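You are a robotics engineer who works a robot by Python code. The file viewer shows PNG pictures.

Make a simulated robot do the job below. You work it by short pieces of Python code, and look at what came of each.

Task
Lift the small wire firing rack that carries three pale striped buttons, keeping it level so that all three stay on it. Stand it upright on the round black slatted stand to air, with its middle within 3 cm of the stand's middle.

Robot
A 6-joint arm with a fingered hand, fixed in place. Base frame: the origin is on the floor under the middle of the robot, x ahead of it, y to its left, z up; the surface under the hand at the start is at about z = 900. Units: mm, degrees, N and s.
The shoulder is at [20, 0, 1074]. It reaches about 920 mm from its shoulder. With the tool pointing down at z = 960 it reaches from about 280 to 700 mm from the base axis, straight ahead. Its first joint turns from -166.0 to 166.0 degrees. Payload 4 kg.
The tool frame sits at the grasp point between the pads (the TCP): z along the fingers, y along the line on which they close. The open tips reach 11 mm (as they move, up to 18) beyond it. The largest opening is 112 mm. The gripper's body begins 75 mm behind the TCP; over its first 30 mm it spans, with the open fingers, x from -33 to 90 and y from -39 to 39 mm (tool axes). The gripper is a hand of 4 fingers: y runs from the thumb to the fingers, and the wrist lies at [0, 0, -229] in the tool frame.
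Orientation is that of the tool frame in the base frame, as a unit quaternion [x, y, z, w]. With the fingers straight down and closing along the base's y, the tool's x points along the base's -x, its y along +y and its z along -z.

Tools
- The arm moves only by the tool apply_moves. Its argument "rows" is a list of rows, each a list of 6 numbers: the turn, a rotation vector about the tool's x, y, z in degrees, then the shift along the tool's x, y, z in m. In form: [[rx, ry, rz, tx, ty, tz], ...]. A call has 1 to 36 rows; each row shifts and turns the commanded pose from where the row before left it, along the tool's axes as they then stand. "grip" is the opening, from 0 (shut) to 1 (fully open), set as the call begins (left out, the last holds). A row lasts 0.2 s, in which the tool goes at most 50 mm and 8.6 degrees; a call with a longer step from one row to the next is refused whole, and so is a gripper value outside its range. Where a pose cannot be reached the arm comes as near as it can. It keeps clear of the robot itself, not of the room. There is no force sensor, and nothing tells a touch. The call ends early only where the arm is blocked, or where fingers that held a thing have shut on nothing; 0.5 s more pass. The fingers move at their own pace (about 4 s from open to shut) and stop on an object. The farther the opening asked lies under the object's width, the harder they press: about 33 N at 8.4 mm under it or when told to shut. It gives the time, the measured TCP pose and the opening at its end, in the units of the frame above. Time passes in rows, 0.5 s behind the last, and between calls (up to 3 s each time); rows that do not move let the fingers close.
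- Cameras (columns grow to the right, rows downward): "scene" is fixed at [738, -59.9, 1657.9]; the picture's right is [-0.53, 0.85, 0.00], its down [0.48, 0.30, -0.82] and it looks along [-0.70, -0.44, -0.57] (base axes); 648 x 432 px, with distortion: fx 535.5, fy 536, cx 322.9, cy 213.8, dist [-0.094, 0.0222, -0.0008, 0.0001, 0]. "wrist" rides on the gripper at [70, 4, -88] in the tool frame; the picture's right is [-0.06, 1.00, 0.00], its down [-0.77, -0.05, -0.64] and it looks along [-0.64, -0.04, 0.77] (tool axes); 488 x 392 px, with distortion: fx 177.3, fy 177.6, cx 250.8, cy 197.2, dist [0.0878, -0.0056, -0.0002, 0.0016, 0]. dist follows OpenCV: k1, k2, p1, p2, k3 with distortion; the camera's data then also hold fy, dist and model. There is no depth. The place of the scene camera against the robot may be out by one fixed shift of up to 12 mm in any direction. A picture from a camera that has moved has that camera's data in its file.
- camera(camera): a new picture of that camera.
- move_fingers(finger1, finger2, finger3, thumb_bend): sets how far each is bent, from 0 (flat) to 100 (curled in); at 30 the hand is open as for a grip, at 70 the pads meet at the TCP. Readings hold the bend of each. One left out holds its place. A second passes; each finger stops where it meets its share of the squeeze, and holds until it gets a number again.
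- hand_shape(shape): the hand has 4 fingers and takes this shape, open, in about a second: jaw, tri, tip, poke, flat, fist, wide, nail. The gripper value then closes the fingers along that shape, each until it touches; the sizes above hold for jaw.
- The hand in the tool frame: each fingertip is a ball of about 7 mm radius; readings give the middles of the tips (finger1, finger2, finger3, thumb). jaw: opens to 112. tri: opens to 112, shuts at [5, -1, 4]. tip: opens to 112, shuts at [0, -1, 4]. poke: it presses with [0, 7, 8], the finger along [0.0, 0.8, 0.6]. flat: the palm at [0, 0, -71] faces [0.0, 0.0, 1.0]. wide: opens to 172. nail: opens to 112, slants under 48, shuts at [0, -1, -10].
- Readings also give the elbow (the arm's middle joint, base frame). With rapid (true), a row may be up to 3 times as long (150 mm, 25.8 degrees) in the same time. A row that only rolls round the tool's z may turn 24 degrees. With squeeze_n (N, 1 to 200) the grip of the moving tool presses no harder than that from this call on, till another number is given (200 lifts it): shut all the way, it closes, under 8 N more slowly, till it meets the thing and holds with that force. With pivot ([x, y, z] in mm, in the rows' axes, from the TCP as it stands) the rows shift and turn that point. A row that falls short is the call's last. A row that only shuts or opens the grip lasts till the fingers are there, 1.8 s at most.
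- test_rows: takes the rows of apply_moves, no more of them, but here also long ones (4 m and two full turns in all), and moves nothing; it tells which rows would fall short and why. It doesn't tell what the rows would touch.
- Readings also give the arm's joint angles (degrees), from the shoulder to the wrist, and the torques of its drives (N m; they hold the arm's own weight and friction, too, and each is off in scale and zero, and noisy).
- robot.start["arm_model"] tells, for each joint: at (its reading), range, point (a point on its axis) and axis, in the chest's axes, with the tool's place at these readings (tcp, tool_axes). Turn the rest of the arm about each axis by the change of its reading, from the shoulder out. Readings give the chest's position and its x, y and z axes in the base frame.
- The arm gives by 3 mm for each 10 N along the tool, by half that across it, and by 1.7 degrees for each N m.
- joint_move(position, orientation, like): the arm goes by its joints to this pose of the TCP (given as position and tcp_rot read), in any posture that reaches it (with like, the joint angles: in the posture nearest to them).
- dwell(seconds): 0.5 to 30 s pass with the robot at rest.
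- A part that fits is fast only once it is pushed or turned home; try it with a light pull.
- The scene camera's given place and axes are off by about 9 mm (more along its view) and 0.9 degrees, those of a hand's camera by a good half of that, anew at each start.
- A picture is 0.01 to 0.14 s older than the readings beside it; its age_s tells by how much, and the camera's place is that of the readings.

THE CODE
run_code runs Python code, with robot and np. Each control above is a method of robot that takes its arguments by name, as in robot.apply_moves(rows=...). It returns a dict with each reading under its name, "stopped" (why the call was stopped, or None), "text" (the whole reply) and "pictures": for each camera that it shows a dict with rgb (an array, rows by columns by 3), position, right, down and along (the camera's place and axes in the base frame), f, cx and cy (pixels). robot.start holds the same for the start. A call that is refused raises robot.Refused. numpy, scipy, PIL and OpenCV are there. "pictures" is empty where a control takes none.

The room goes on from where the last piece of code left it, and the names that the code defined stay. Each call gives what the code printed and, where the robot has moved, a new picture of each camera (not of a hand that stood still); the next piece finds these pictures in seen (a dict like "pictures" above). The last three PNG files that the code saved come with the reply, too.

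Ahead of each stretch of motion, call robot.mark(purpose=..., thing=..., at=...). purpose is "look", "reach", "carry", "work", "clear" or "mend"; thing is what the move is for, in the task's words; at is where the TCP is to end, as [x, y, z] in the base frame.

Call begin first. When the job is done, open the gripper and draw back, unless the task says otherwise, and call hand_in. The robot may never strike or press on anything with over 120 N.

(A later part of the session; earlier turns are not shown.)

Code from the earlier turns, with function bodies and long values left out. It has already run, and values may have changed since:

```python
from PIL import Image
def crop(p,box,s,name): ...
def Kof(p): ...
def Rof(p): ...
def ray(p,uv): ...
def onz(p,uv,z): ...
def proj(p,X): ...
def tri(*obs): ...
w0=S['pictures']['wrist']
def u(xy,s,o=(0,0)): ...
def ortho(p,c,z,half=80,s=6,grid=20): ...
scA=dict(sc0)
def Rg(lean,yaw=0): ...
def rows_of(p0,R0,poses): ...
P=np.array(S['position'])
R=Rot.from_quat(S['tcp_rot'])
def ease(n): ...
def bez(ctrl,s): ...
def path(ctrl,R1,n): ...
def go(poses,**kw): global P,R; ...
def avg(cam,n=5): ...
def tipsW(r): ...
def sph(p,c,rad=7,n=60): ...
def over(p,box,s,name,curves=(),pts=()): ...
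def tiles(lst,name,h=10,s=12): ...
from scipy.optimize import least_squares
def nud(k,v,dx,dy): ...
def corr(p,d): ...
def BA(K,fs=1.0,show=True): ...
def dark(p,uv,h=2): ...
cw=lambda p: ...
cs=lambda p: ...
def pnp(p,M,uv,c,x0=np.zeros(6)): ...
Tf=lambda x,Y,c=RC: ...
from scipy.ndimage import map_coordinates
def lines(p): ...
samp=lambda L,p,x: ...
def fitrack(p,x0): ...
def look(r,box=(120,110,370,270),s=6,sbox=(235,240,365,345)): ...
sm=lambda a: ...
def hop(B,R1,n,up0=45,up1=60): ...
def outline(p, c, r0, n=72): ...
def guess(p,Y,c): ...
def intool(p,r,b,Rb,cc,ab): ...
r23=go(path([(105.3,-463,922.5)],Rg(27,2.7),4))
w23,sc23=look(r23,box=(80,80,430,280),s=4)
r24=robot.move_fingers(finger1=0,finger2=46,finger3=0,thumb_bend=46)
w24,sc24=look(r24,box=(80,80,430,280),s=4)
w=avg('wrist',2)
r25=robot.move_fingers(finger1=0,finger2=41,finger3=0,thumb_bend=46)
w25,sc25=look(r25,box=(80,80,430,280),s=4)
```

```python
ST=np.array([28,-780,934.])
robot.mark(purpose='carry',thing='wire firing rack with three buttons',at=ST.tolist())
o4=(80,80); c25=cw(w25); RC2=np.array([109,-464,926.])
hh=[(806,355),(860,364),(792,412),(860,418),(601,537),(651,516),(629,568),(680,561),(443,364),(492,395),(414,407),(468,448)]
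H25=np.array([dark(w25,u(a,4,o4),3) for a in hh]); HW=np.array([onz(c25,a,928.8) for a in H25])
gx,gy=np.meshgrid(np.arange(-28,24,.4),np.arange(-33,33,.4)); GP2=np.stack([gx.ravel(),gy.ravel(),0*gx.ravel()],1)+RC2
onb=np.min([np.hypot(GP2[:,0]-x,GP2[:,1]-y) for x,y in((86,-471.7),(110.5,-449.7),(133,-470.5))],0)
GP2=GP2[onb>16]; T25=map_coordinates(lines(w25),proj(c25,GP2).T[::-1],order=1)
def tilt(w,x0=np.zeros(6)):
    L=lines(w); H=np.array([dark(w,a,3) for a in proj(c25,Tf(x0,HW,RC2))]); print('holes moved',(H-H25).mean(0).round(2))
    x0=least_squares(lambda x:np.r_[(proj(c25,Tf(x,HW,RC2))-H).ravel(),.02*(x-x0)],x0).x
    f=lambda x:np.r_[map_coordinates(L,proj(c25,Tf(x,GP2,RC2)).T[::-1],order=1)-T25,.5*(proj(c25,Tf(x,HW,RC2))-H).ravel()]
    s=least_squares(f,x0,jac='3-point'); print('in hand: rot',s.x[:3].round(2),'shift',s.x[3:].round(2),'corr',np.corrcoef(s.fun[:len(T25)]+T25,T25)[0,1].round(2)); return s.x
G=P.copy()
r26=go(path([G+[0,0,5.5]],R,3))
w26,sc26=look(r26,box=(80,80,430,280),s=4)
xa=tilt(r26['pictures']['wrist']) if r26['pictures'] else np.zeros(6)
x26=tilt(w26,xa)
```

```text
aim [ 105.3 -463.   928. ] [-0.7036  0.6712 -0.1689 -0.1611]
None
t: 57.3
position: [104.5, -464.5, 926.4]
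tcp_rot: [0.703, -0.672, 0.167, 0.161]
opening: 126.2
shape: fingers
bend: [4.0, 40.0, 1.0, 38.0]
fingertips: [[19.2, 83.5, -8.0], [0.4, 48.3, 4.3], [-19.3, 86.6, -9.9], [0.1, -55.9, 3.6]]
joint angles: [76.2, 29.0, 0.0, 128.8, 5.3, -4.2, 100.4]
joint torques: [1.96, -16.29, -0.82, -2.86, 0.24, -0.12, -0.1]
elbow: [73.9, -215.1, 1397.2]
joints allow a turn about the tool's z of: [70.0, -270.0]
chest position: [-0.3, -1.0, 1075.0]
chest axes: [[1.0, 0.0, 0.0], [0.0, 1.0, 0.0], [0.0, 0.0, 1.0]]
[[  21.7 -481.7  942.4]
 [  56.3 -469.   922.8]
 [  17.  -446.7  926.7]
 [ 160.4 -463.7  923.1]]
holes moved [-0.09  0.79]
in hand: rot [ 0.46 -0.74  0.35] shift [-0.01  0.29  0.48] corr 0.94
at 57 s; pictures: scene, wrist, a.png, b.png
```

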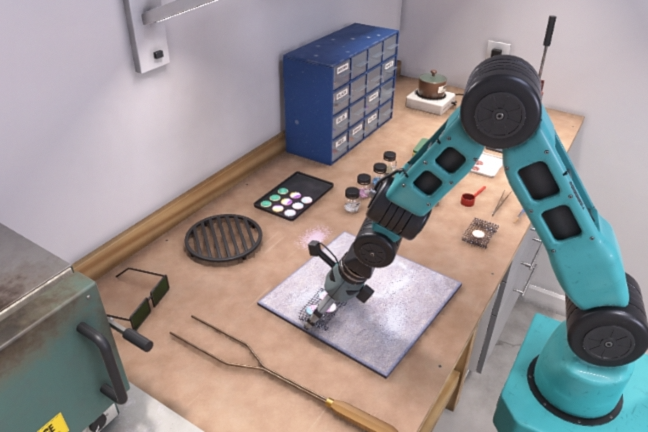

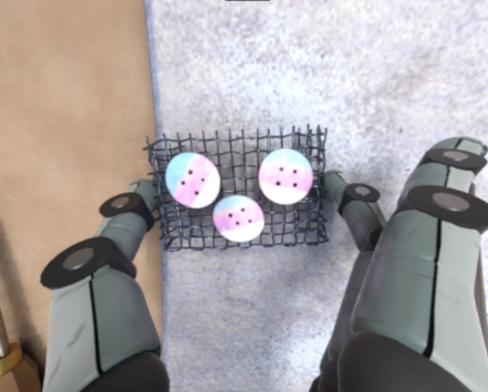

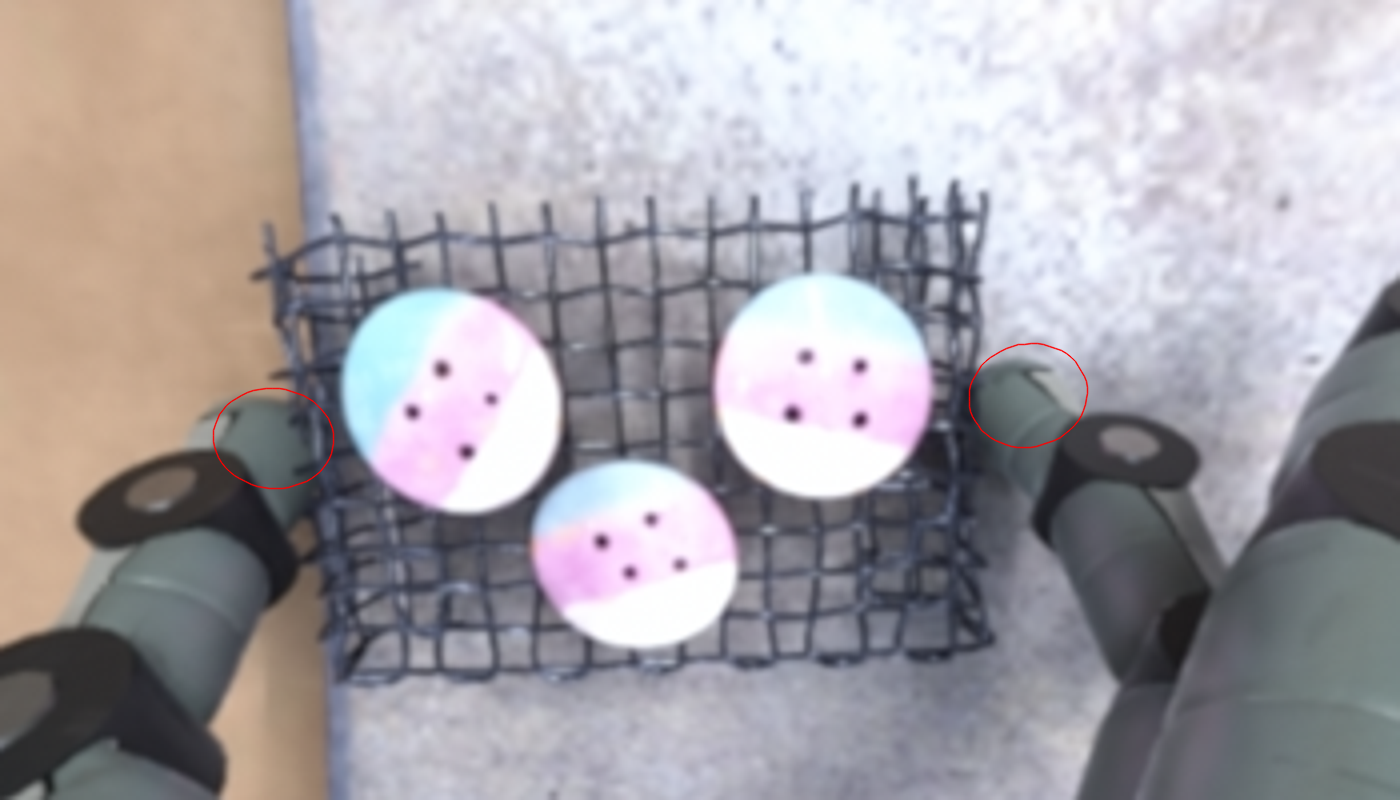

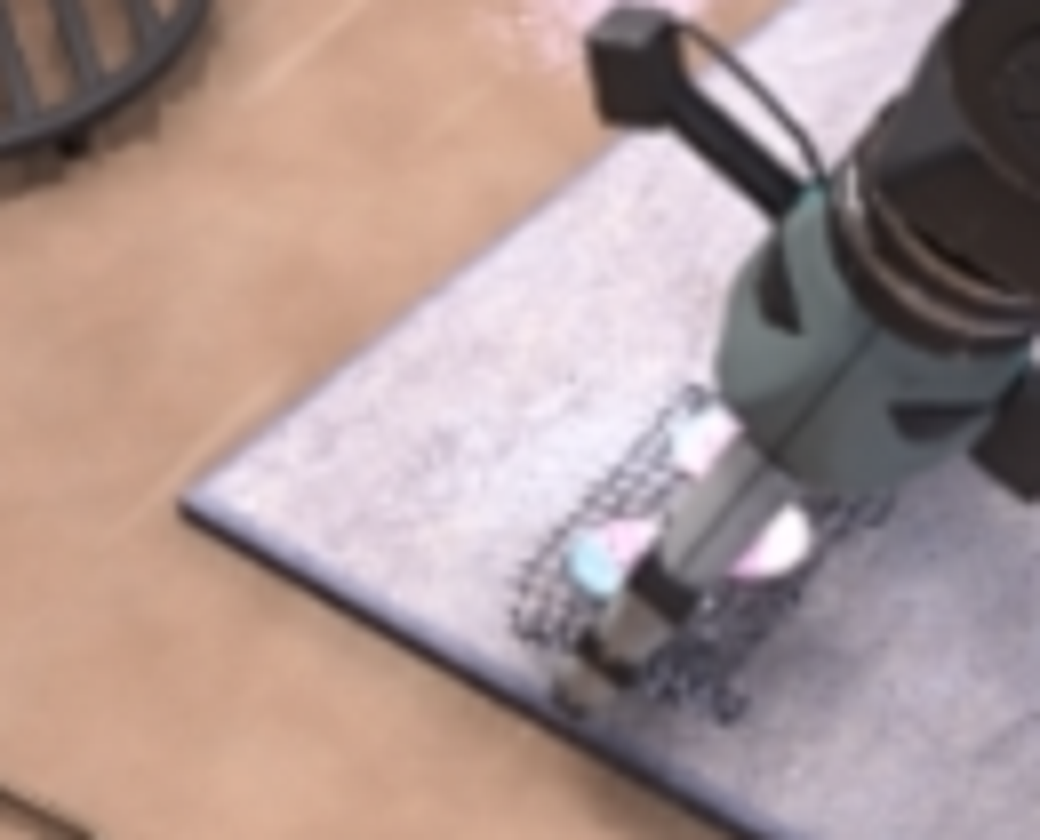

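```python
r27=go(path([(82,-555,930)],R,7))
w27,sc27=look(r27,box=(80,80,430,280),s=4)
x27=tilt(w27,x26)
Image.fromarray(np.vstack([np.hstack([ortho(cw(w0),(28,-782),z,half=110,s=3),ortho(cs(scA),(28,-782),z,half=110,s=3)]) for z in(913,921)])).save('c.png')
```

```text
aim [  82. -555.  930.] [-0.7036  0.6712 -0.1689 -0.1611]
None
t: 59.1
position: [80.1, -555.0, 927.8]
tcp_rot: [0.703, -0.672, 0.166, 0.161]
opening: 126.2
shape: fingers
bend: [4.0, 40.0, 1.0, 38.0]
fingertips: [[19.2, 83.5, -8.0], [0.4, 48.3, 4.3], [-19.3, 86.6, -9.9], [0.1, -55.9, 3.6]]
joint angles: [82.4, 36.3, 0.0, 110.8, 2.5, 6.2, 94.3]
joint torques: [2.09, -20.05, -1.0, -3.36, 0.08, -0.3, -0.11]
elbow: [53.7, -259.2, 1365.8]
joints allow a turn about the tool's z of: [70.0, -260.0]
chest position: [-0.3, -1.0, 1075.0]
chest axes: [[1.0, 0.0, 0.0], [0.0, 1.0, 0.0], [0.0, 0.0, 1.0]]
[[  -2.7 -572.2  943.9]
 [  31.9 -559.4  924.3]
 [  -7.4 -537.2  928.2]
 [ 136.  -554.2  924.4]]
holes moved [-0.13  0.85]
in hand: rot [ 0.62 -0.66  0.33] shift [0.03 0.33 0.4 ] corr 0.88
at 59 s; pictures: scene, wrist, a.png, b.png, c.png
```

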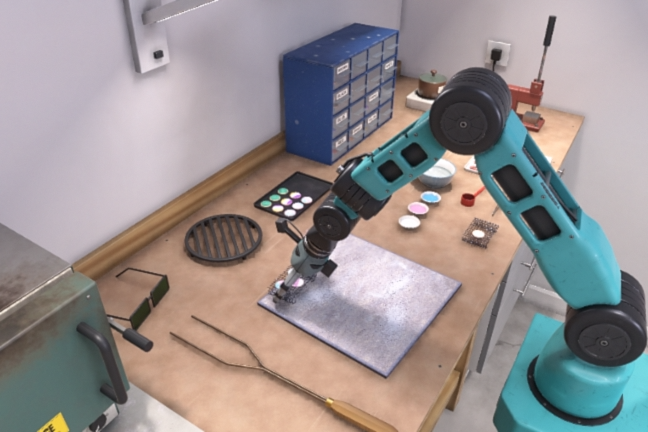

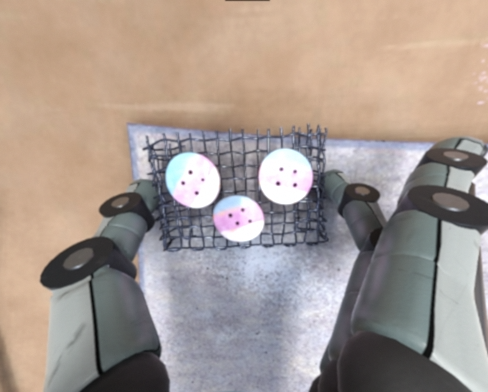

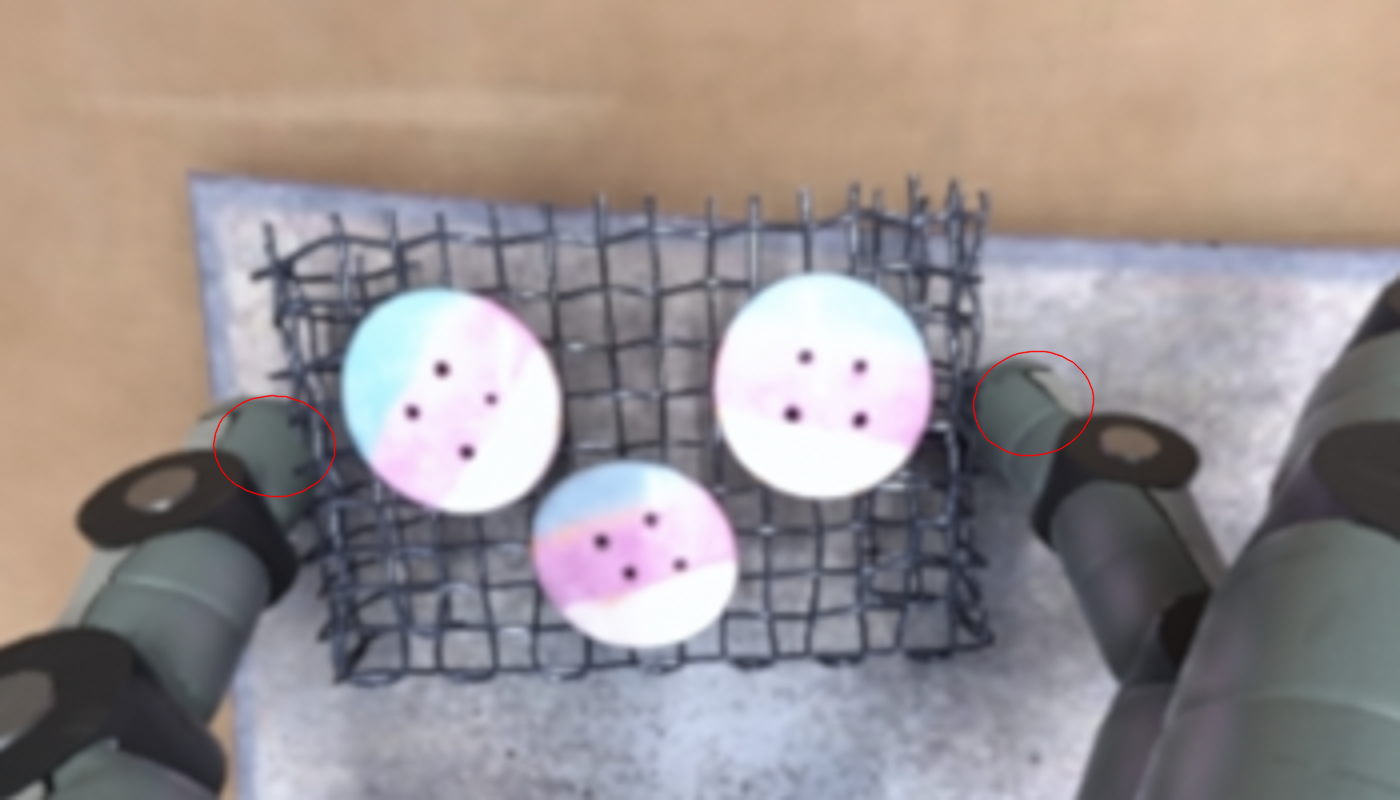

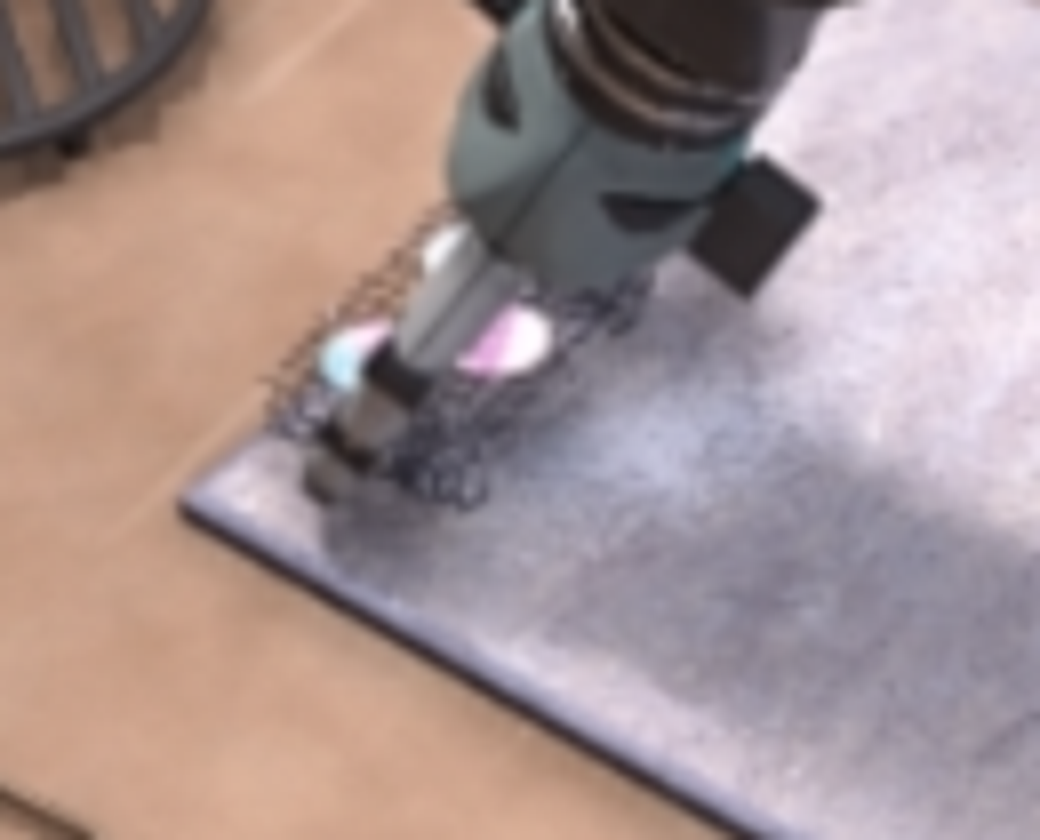

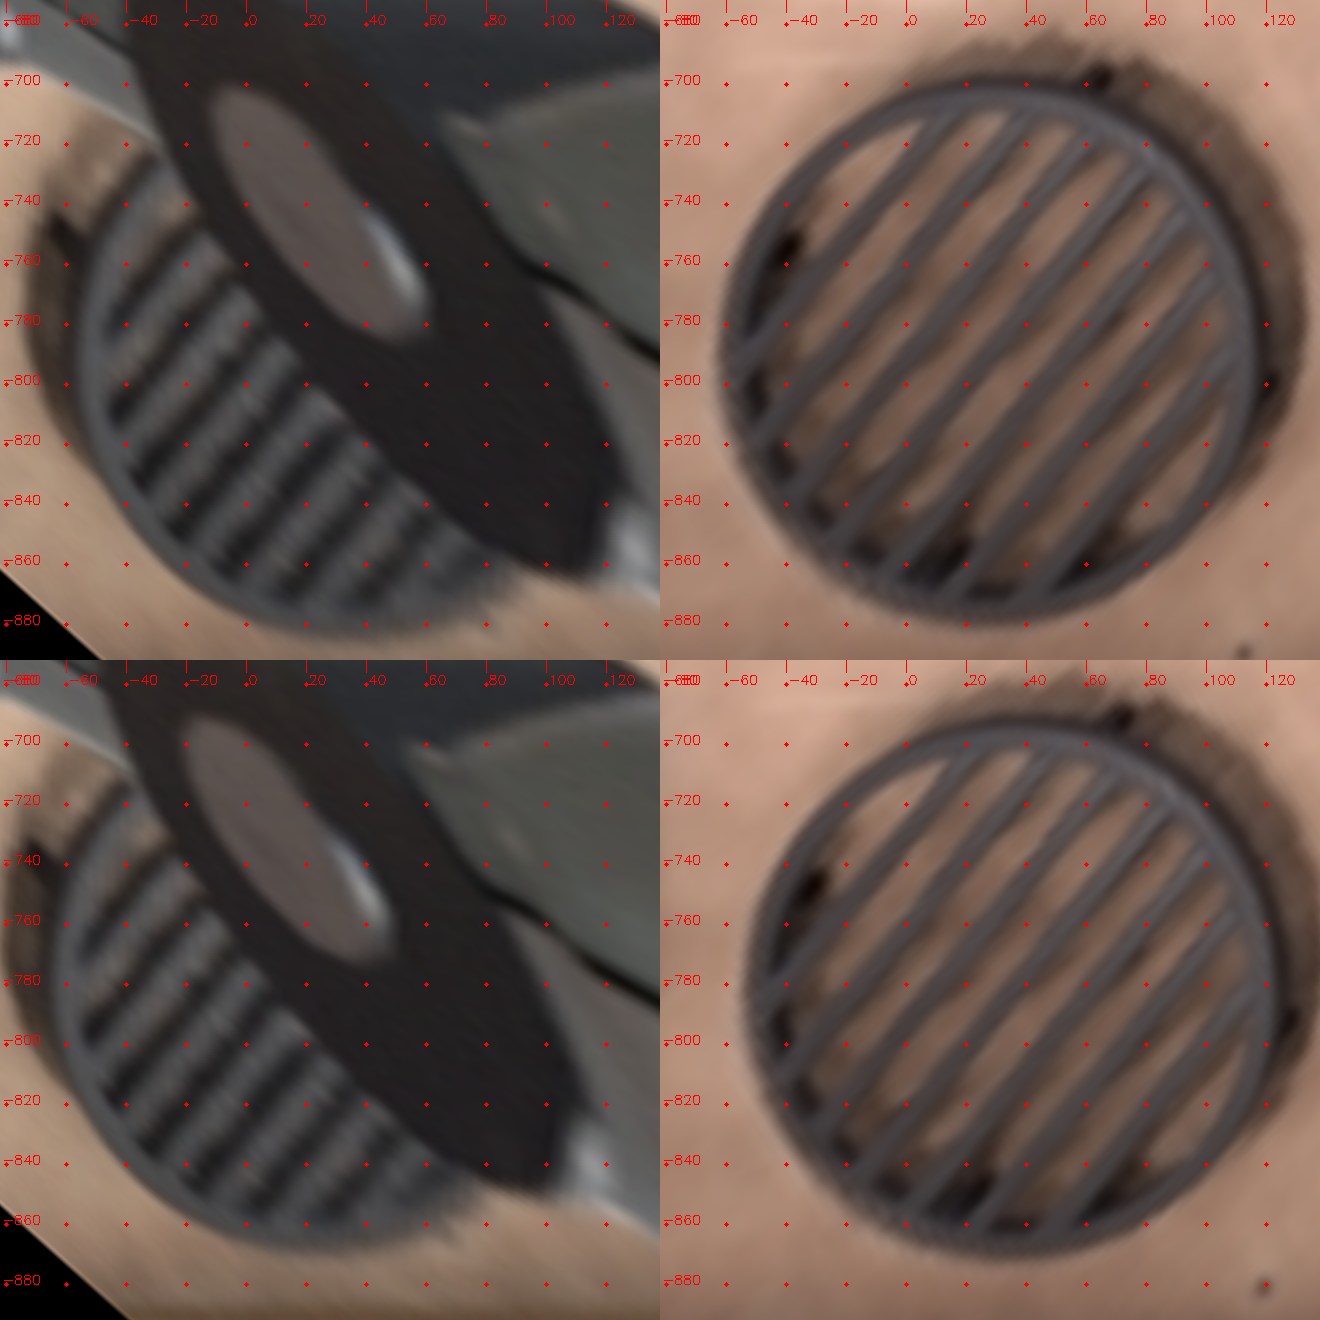

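```python
poses=path([(68,-615,955),(30,-775,958),(27,-782,941)],R,15)
t=robot.test_rows(rows=rows_of(P,R,poses))['text']; print(t); assert 'every row' in t
robot.mark(purpose='carry',thing='wire firing rack with three buttons',at=[27,-782,931])
r28=go(poses)
w28,sc28=look(r28,box=(0,0,488,392),s=3,sbox=(165,175,295,280))
x28=tilt(w28,x27)
Image.fromarray(np.hstack([ortho(cw(w28),(28,-782),916,half=100,s=4),ortho(cs(scA),(28,-782),916,half=100,s=4)])).save('c.png')
```

```text
every row is in reach
fingertips at the last pose, as now bent (base frame): [[-56.0, -800.0, 956.0], [-21.0, -787.0, 936.0], [-60.0, -765.0, 940.0], [83.0, -781.0, 937.0]]
aim [  27. -782.  941.] [-0.7036  0.6712 -0.1689 -0.1611]
None
t: 62.5
position: [26.8, -782.0, 939.9]
tcp_rot: [0.702, -0.672, 0.17, 0.162]
opening: 126.2
shape: fingers
bend: [4.0, 40.0, 1.0, 38.0]
fingertips: [[19.2, 83.5, -8.0], [0.4, 48.3, 4.3], [-19.3, 86.6, -9.9], [0.1, -55.9, 3.6]]
joint angles: [90.1, 69.1, 0.0, 34.5, -2.0, 49.4, 89.1]
joint torques: [2.1, -28.12, -0.97, -5.38, 0.03, -0.32, -0.11]
elbow: [20.4, -377.5, 1177.4]
joints allow a turn about the tool's z of: [80.0, -260.0]
chest position: [-0.3, -1.0, 1075.0]
chest axes: [[1.0, 0.0, 0.0], [0.0, 1.0, 0.0], [0.0, 0.0, 1.0]]
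[[ -56.  -799.1  955.7]
 [ -21.3 -786.4  936.2]
 [ -60.7 -764.1  939.8]
 [  82.7 -781.3  936.8]]
holes moved [0. 1.]
in hand: rot [ -2.79 -14.31  -2.98] shift [-0.36  0.02  1.26] corr 0.11
at 63 s; pictures: scene, wrist, a.png, b.png, c.png
```

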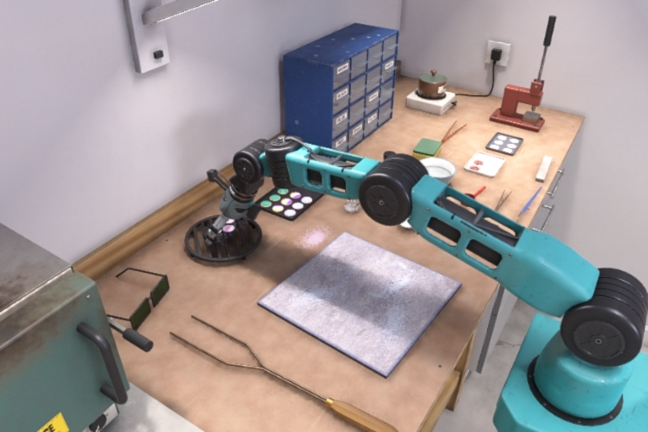

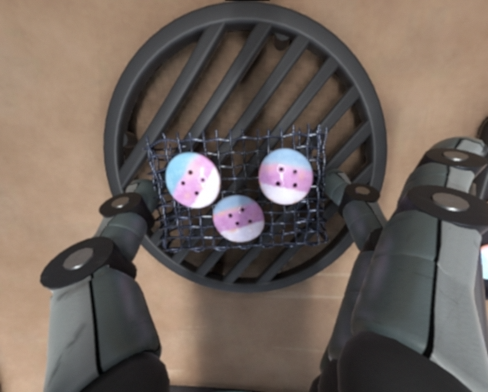

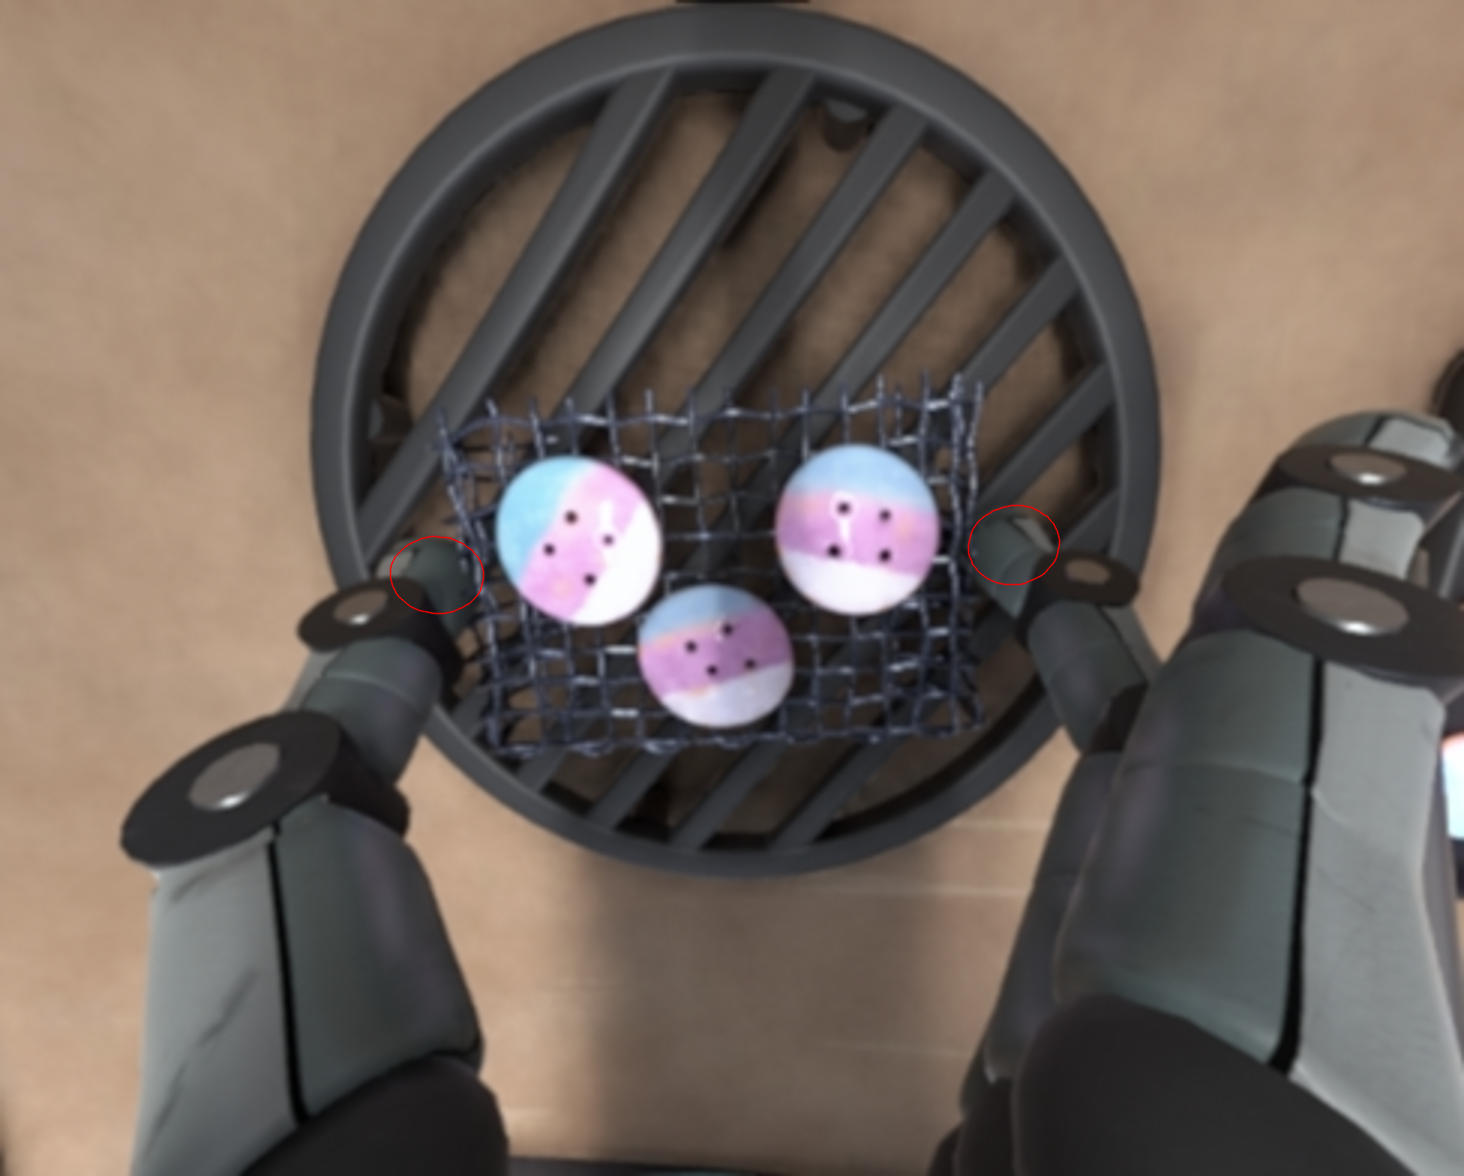

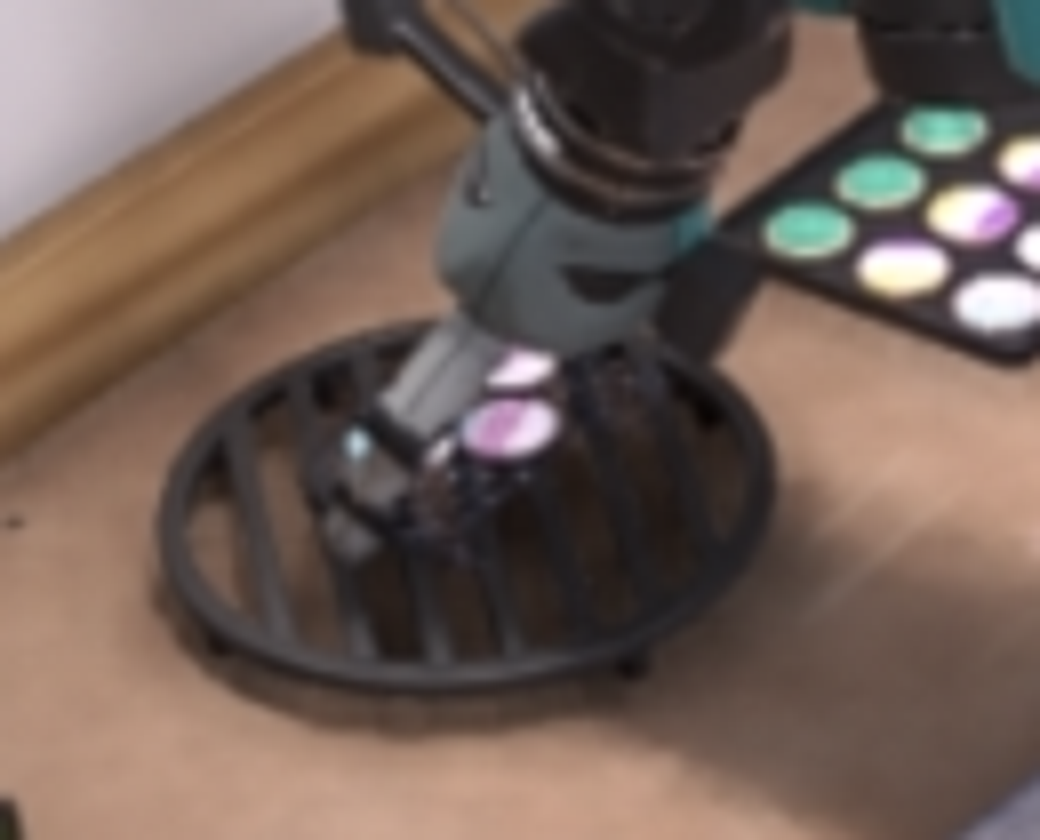

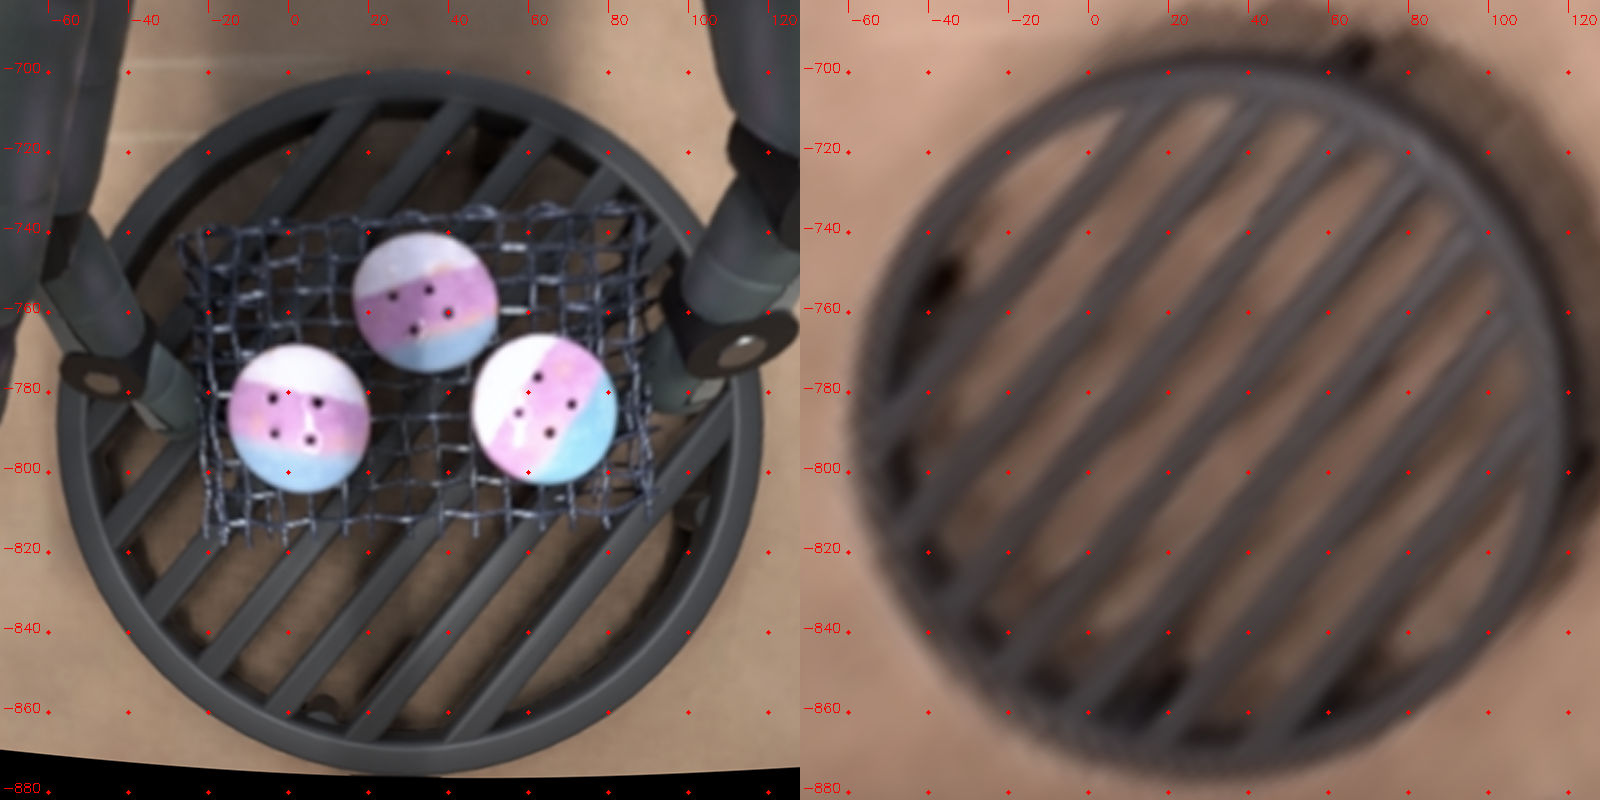

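```python
r29=go(path([(26.5,-785,930)],R,5))
w29,sc29=look(r29,box=(0,0,488,392),s=3,sbox=(165,175,295,280))
Ha=np.array([dark(w28,a+[0,1],3) for a in H25]); Hb=np.array([dark(w29,a,3) for a in Ha]); print((Hb-Ha).round(2).T)
Image.fromarray(np.hstack([ortho(cw(w28),(28,-782),916,half=100,s=4),ortho(cw(w29),(28,-782),916,half=100,s=4)])).save('c.png')
```

```text
aim [  26.5 -785.   930. ] [-0.7036  0.6712 -0.1689 -0.1611]
None
t: 64.0
position: [26.2, -786.5, 928.5]
tcp_rot: [0.703, -0.672, 0.169, 0.162]
opening: 125.1
shape: fingers
bend: [4.0, 39.0, 1.0, 38.0]
fingertips: [[19.2, 83.5, -8.0], [-0.1, 49.5, 3.3], [-19.3, 86.6, -9.9], [0.5, -55.3, 2.9]]
joint angles: [90.1, 70.9, 0.0, 32.4, -1.9, 49.6, 89.1]
joint torques: [2.36, -27.48, -0.9, -5.74, 0.03, -0.23, -0.08]
elbow: [17.9, -379.3, 1167.4]
joints allow a turn about the tool's z of: [80.0, -260.0]
chest position: [-0.3, -1.0, 1075.0]
chest axes: [[1.0, 0.0, 0.0], [0.0, 1.0, 0.0], [0.0, 0.0, 1.0]]
[[ -56.6 -803.7  944.4]
 [ -23.2 -790.1  925.5]
 [ -61.3 -768.7  928.6]
 [  81.5 -785.8  926.1]]
[[3.38 3.36 3.06 3.37 2.61 2.78 1.93 2.64 2.89 2.84 2.73 2.69]
 [1.   0.98 0.94 1.18 0.81 0.51 0.92 1.01 0.46 0.47 0.32 0.51]]
at 64 s; pictures: scene, wrist, a.png, b.png, c.png
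```

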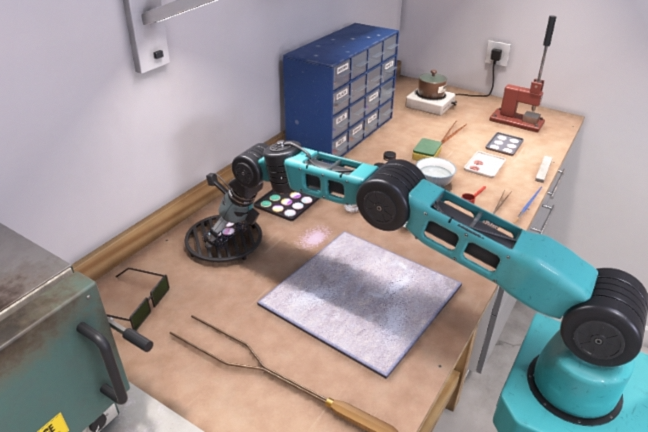

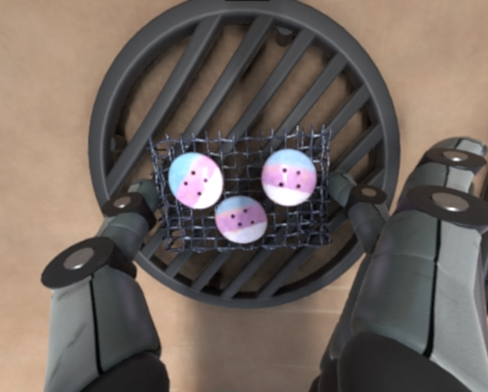

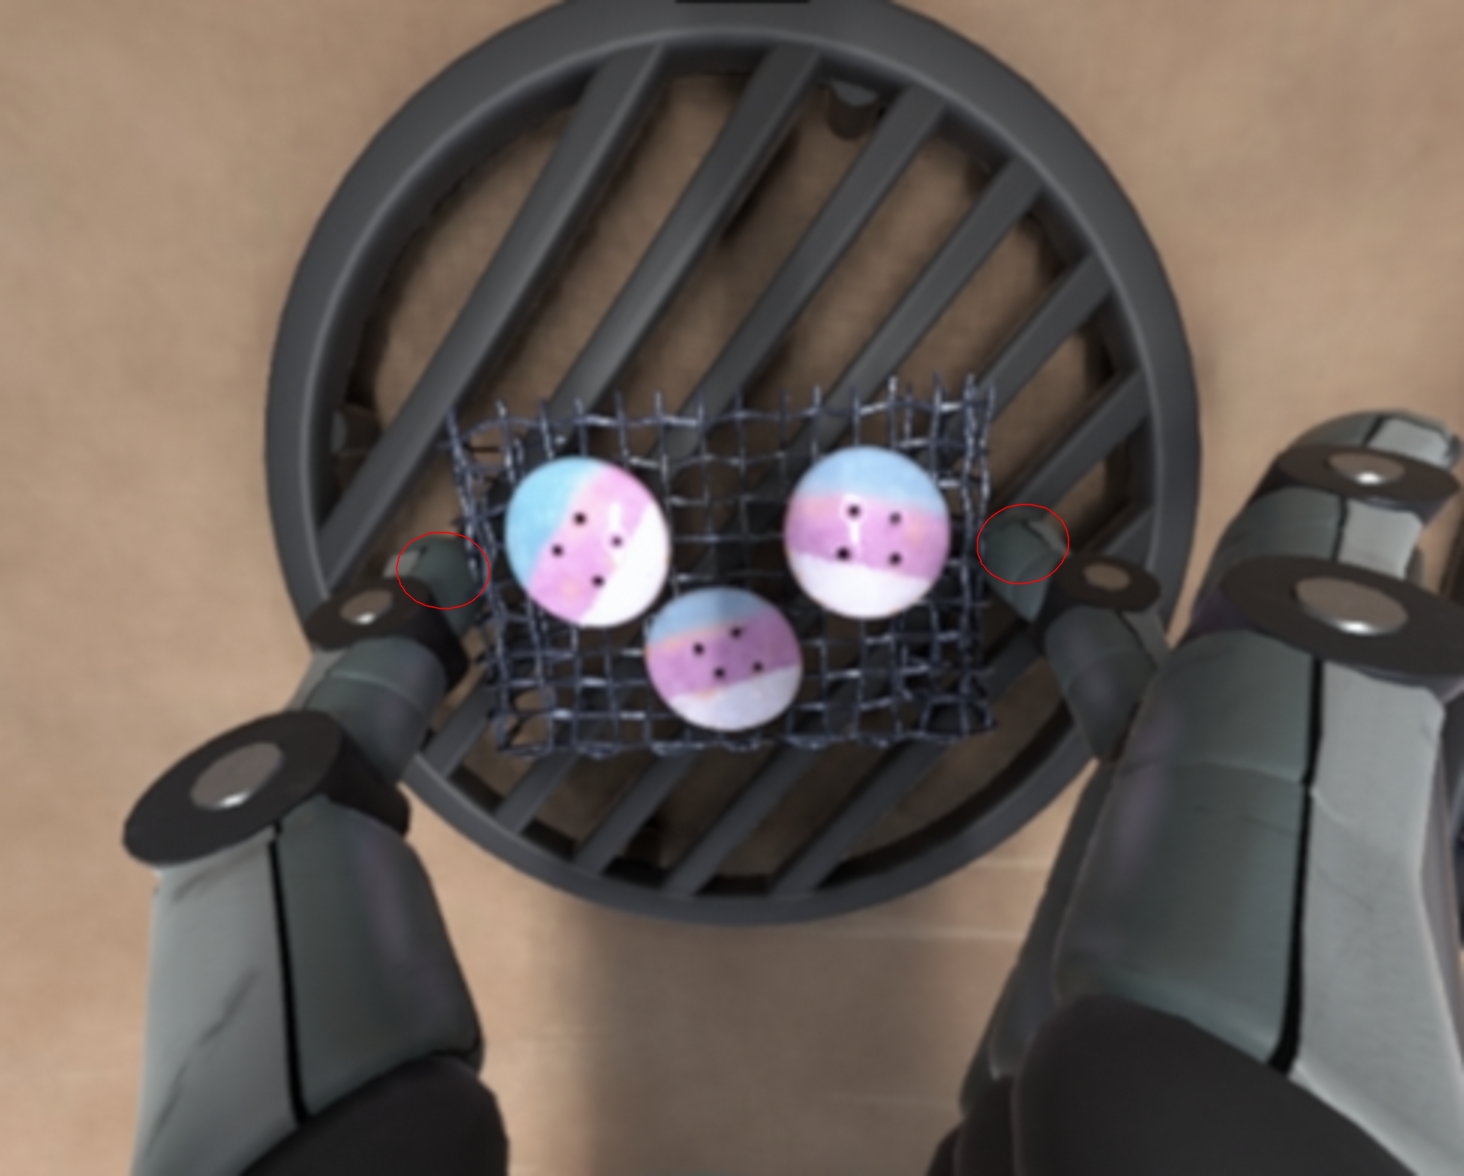

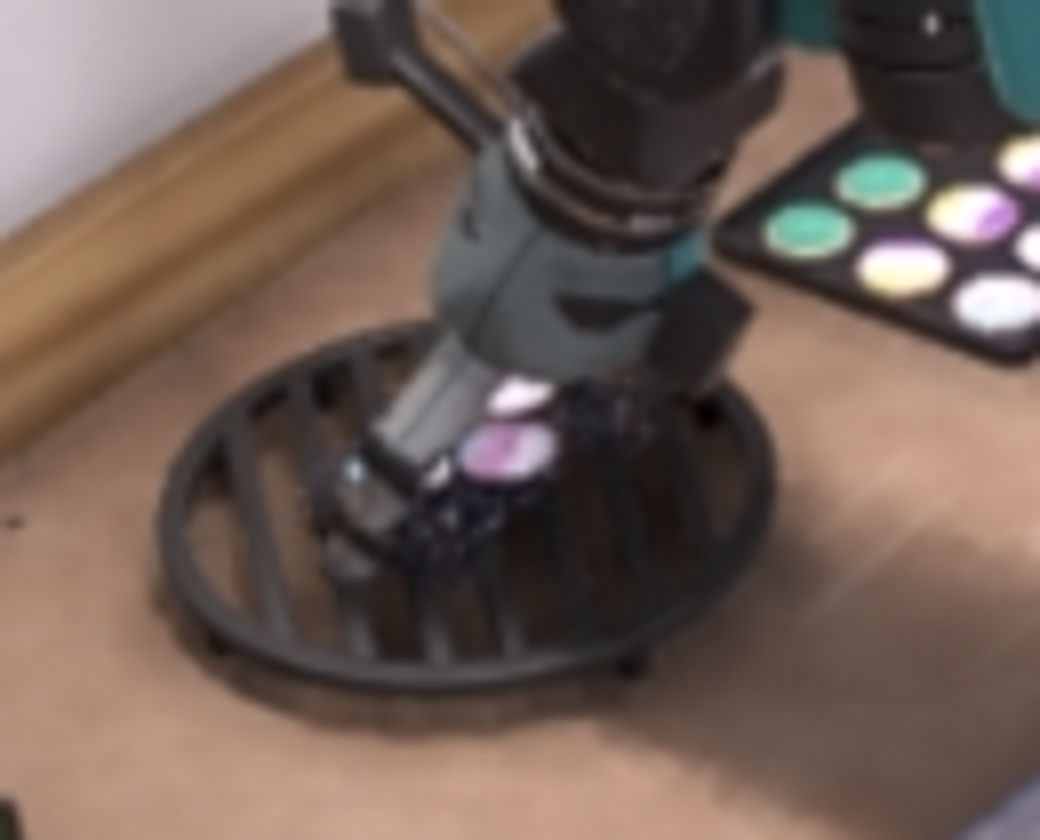

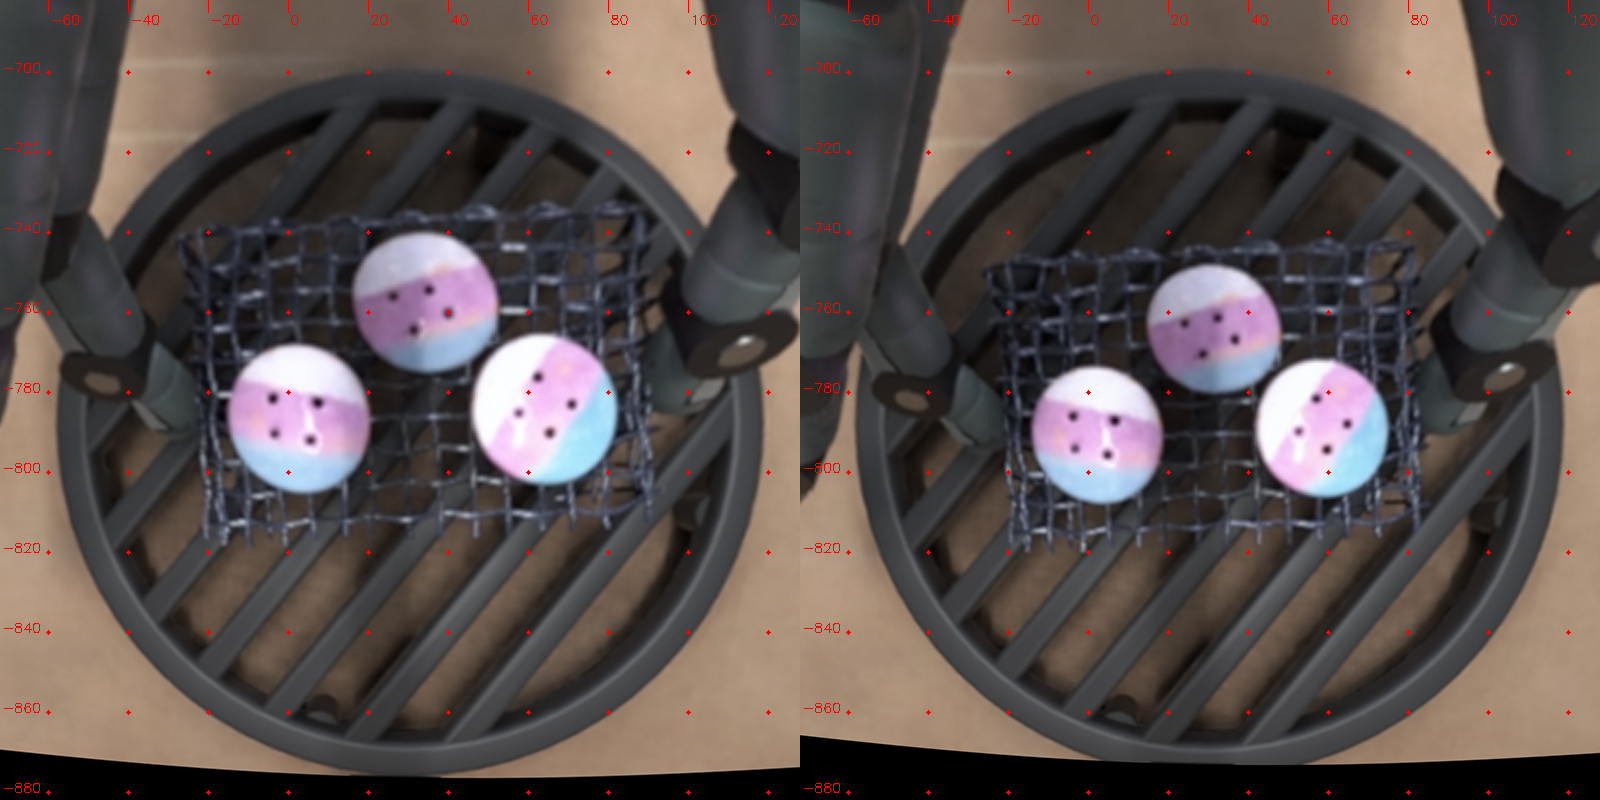

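```python
robot.mark(purpose='clear',thing='wire firing rack with three buttons',at=[20,-620,1080])
r30=robot.hand_shape(shape='nail'); print(r30['text'])
w30,sc30=look(r30,box=(0,0,488,392),s=3,sbox=(165,175,295,280))
```

```text
t: 64.9
position: [26.3, -786.5, 928.1]
tcp_rot: [0.703, -0.672, 0.169, 0.162]
opening: 90.9
shape: nail
bend: [4.0, 37.0, 4.0, 37.0]
fingertips: [[19.2, 83.5, -8.0], [0.0, 53.4, 3.4], [-18.9, 83.9, -7.9], [0.2, -58.3, 2.9]]
joint angles: [90.1, 71.0, 0.0, 32.4, -1.9, 49.6, 89.1]
joint torques: [2.03, -27.51, -0.89, -5.59, 0.11, -0.17, -0.08]
elbow: [17.9, -379.3, 1167.4]
chest position: [-0.3, -1.0, 1075.0]
chest axes: [[1.0, 0.0, 0.0], [0.0, 1.0, 0.0], [0.0, 0.0, 1.0]]
[[ -56.5 -803.7  944. ]
 [ -27.  -790.4  925.1]
 [ -58.4 -769.9  926.6]
 [  84.6 -785.4  925.6]]
at 65 s; pictures: scene, wrist, a.png, b.png
```

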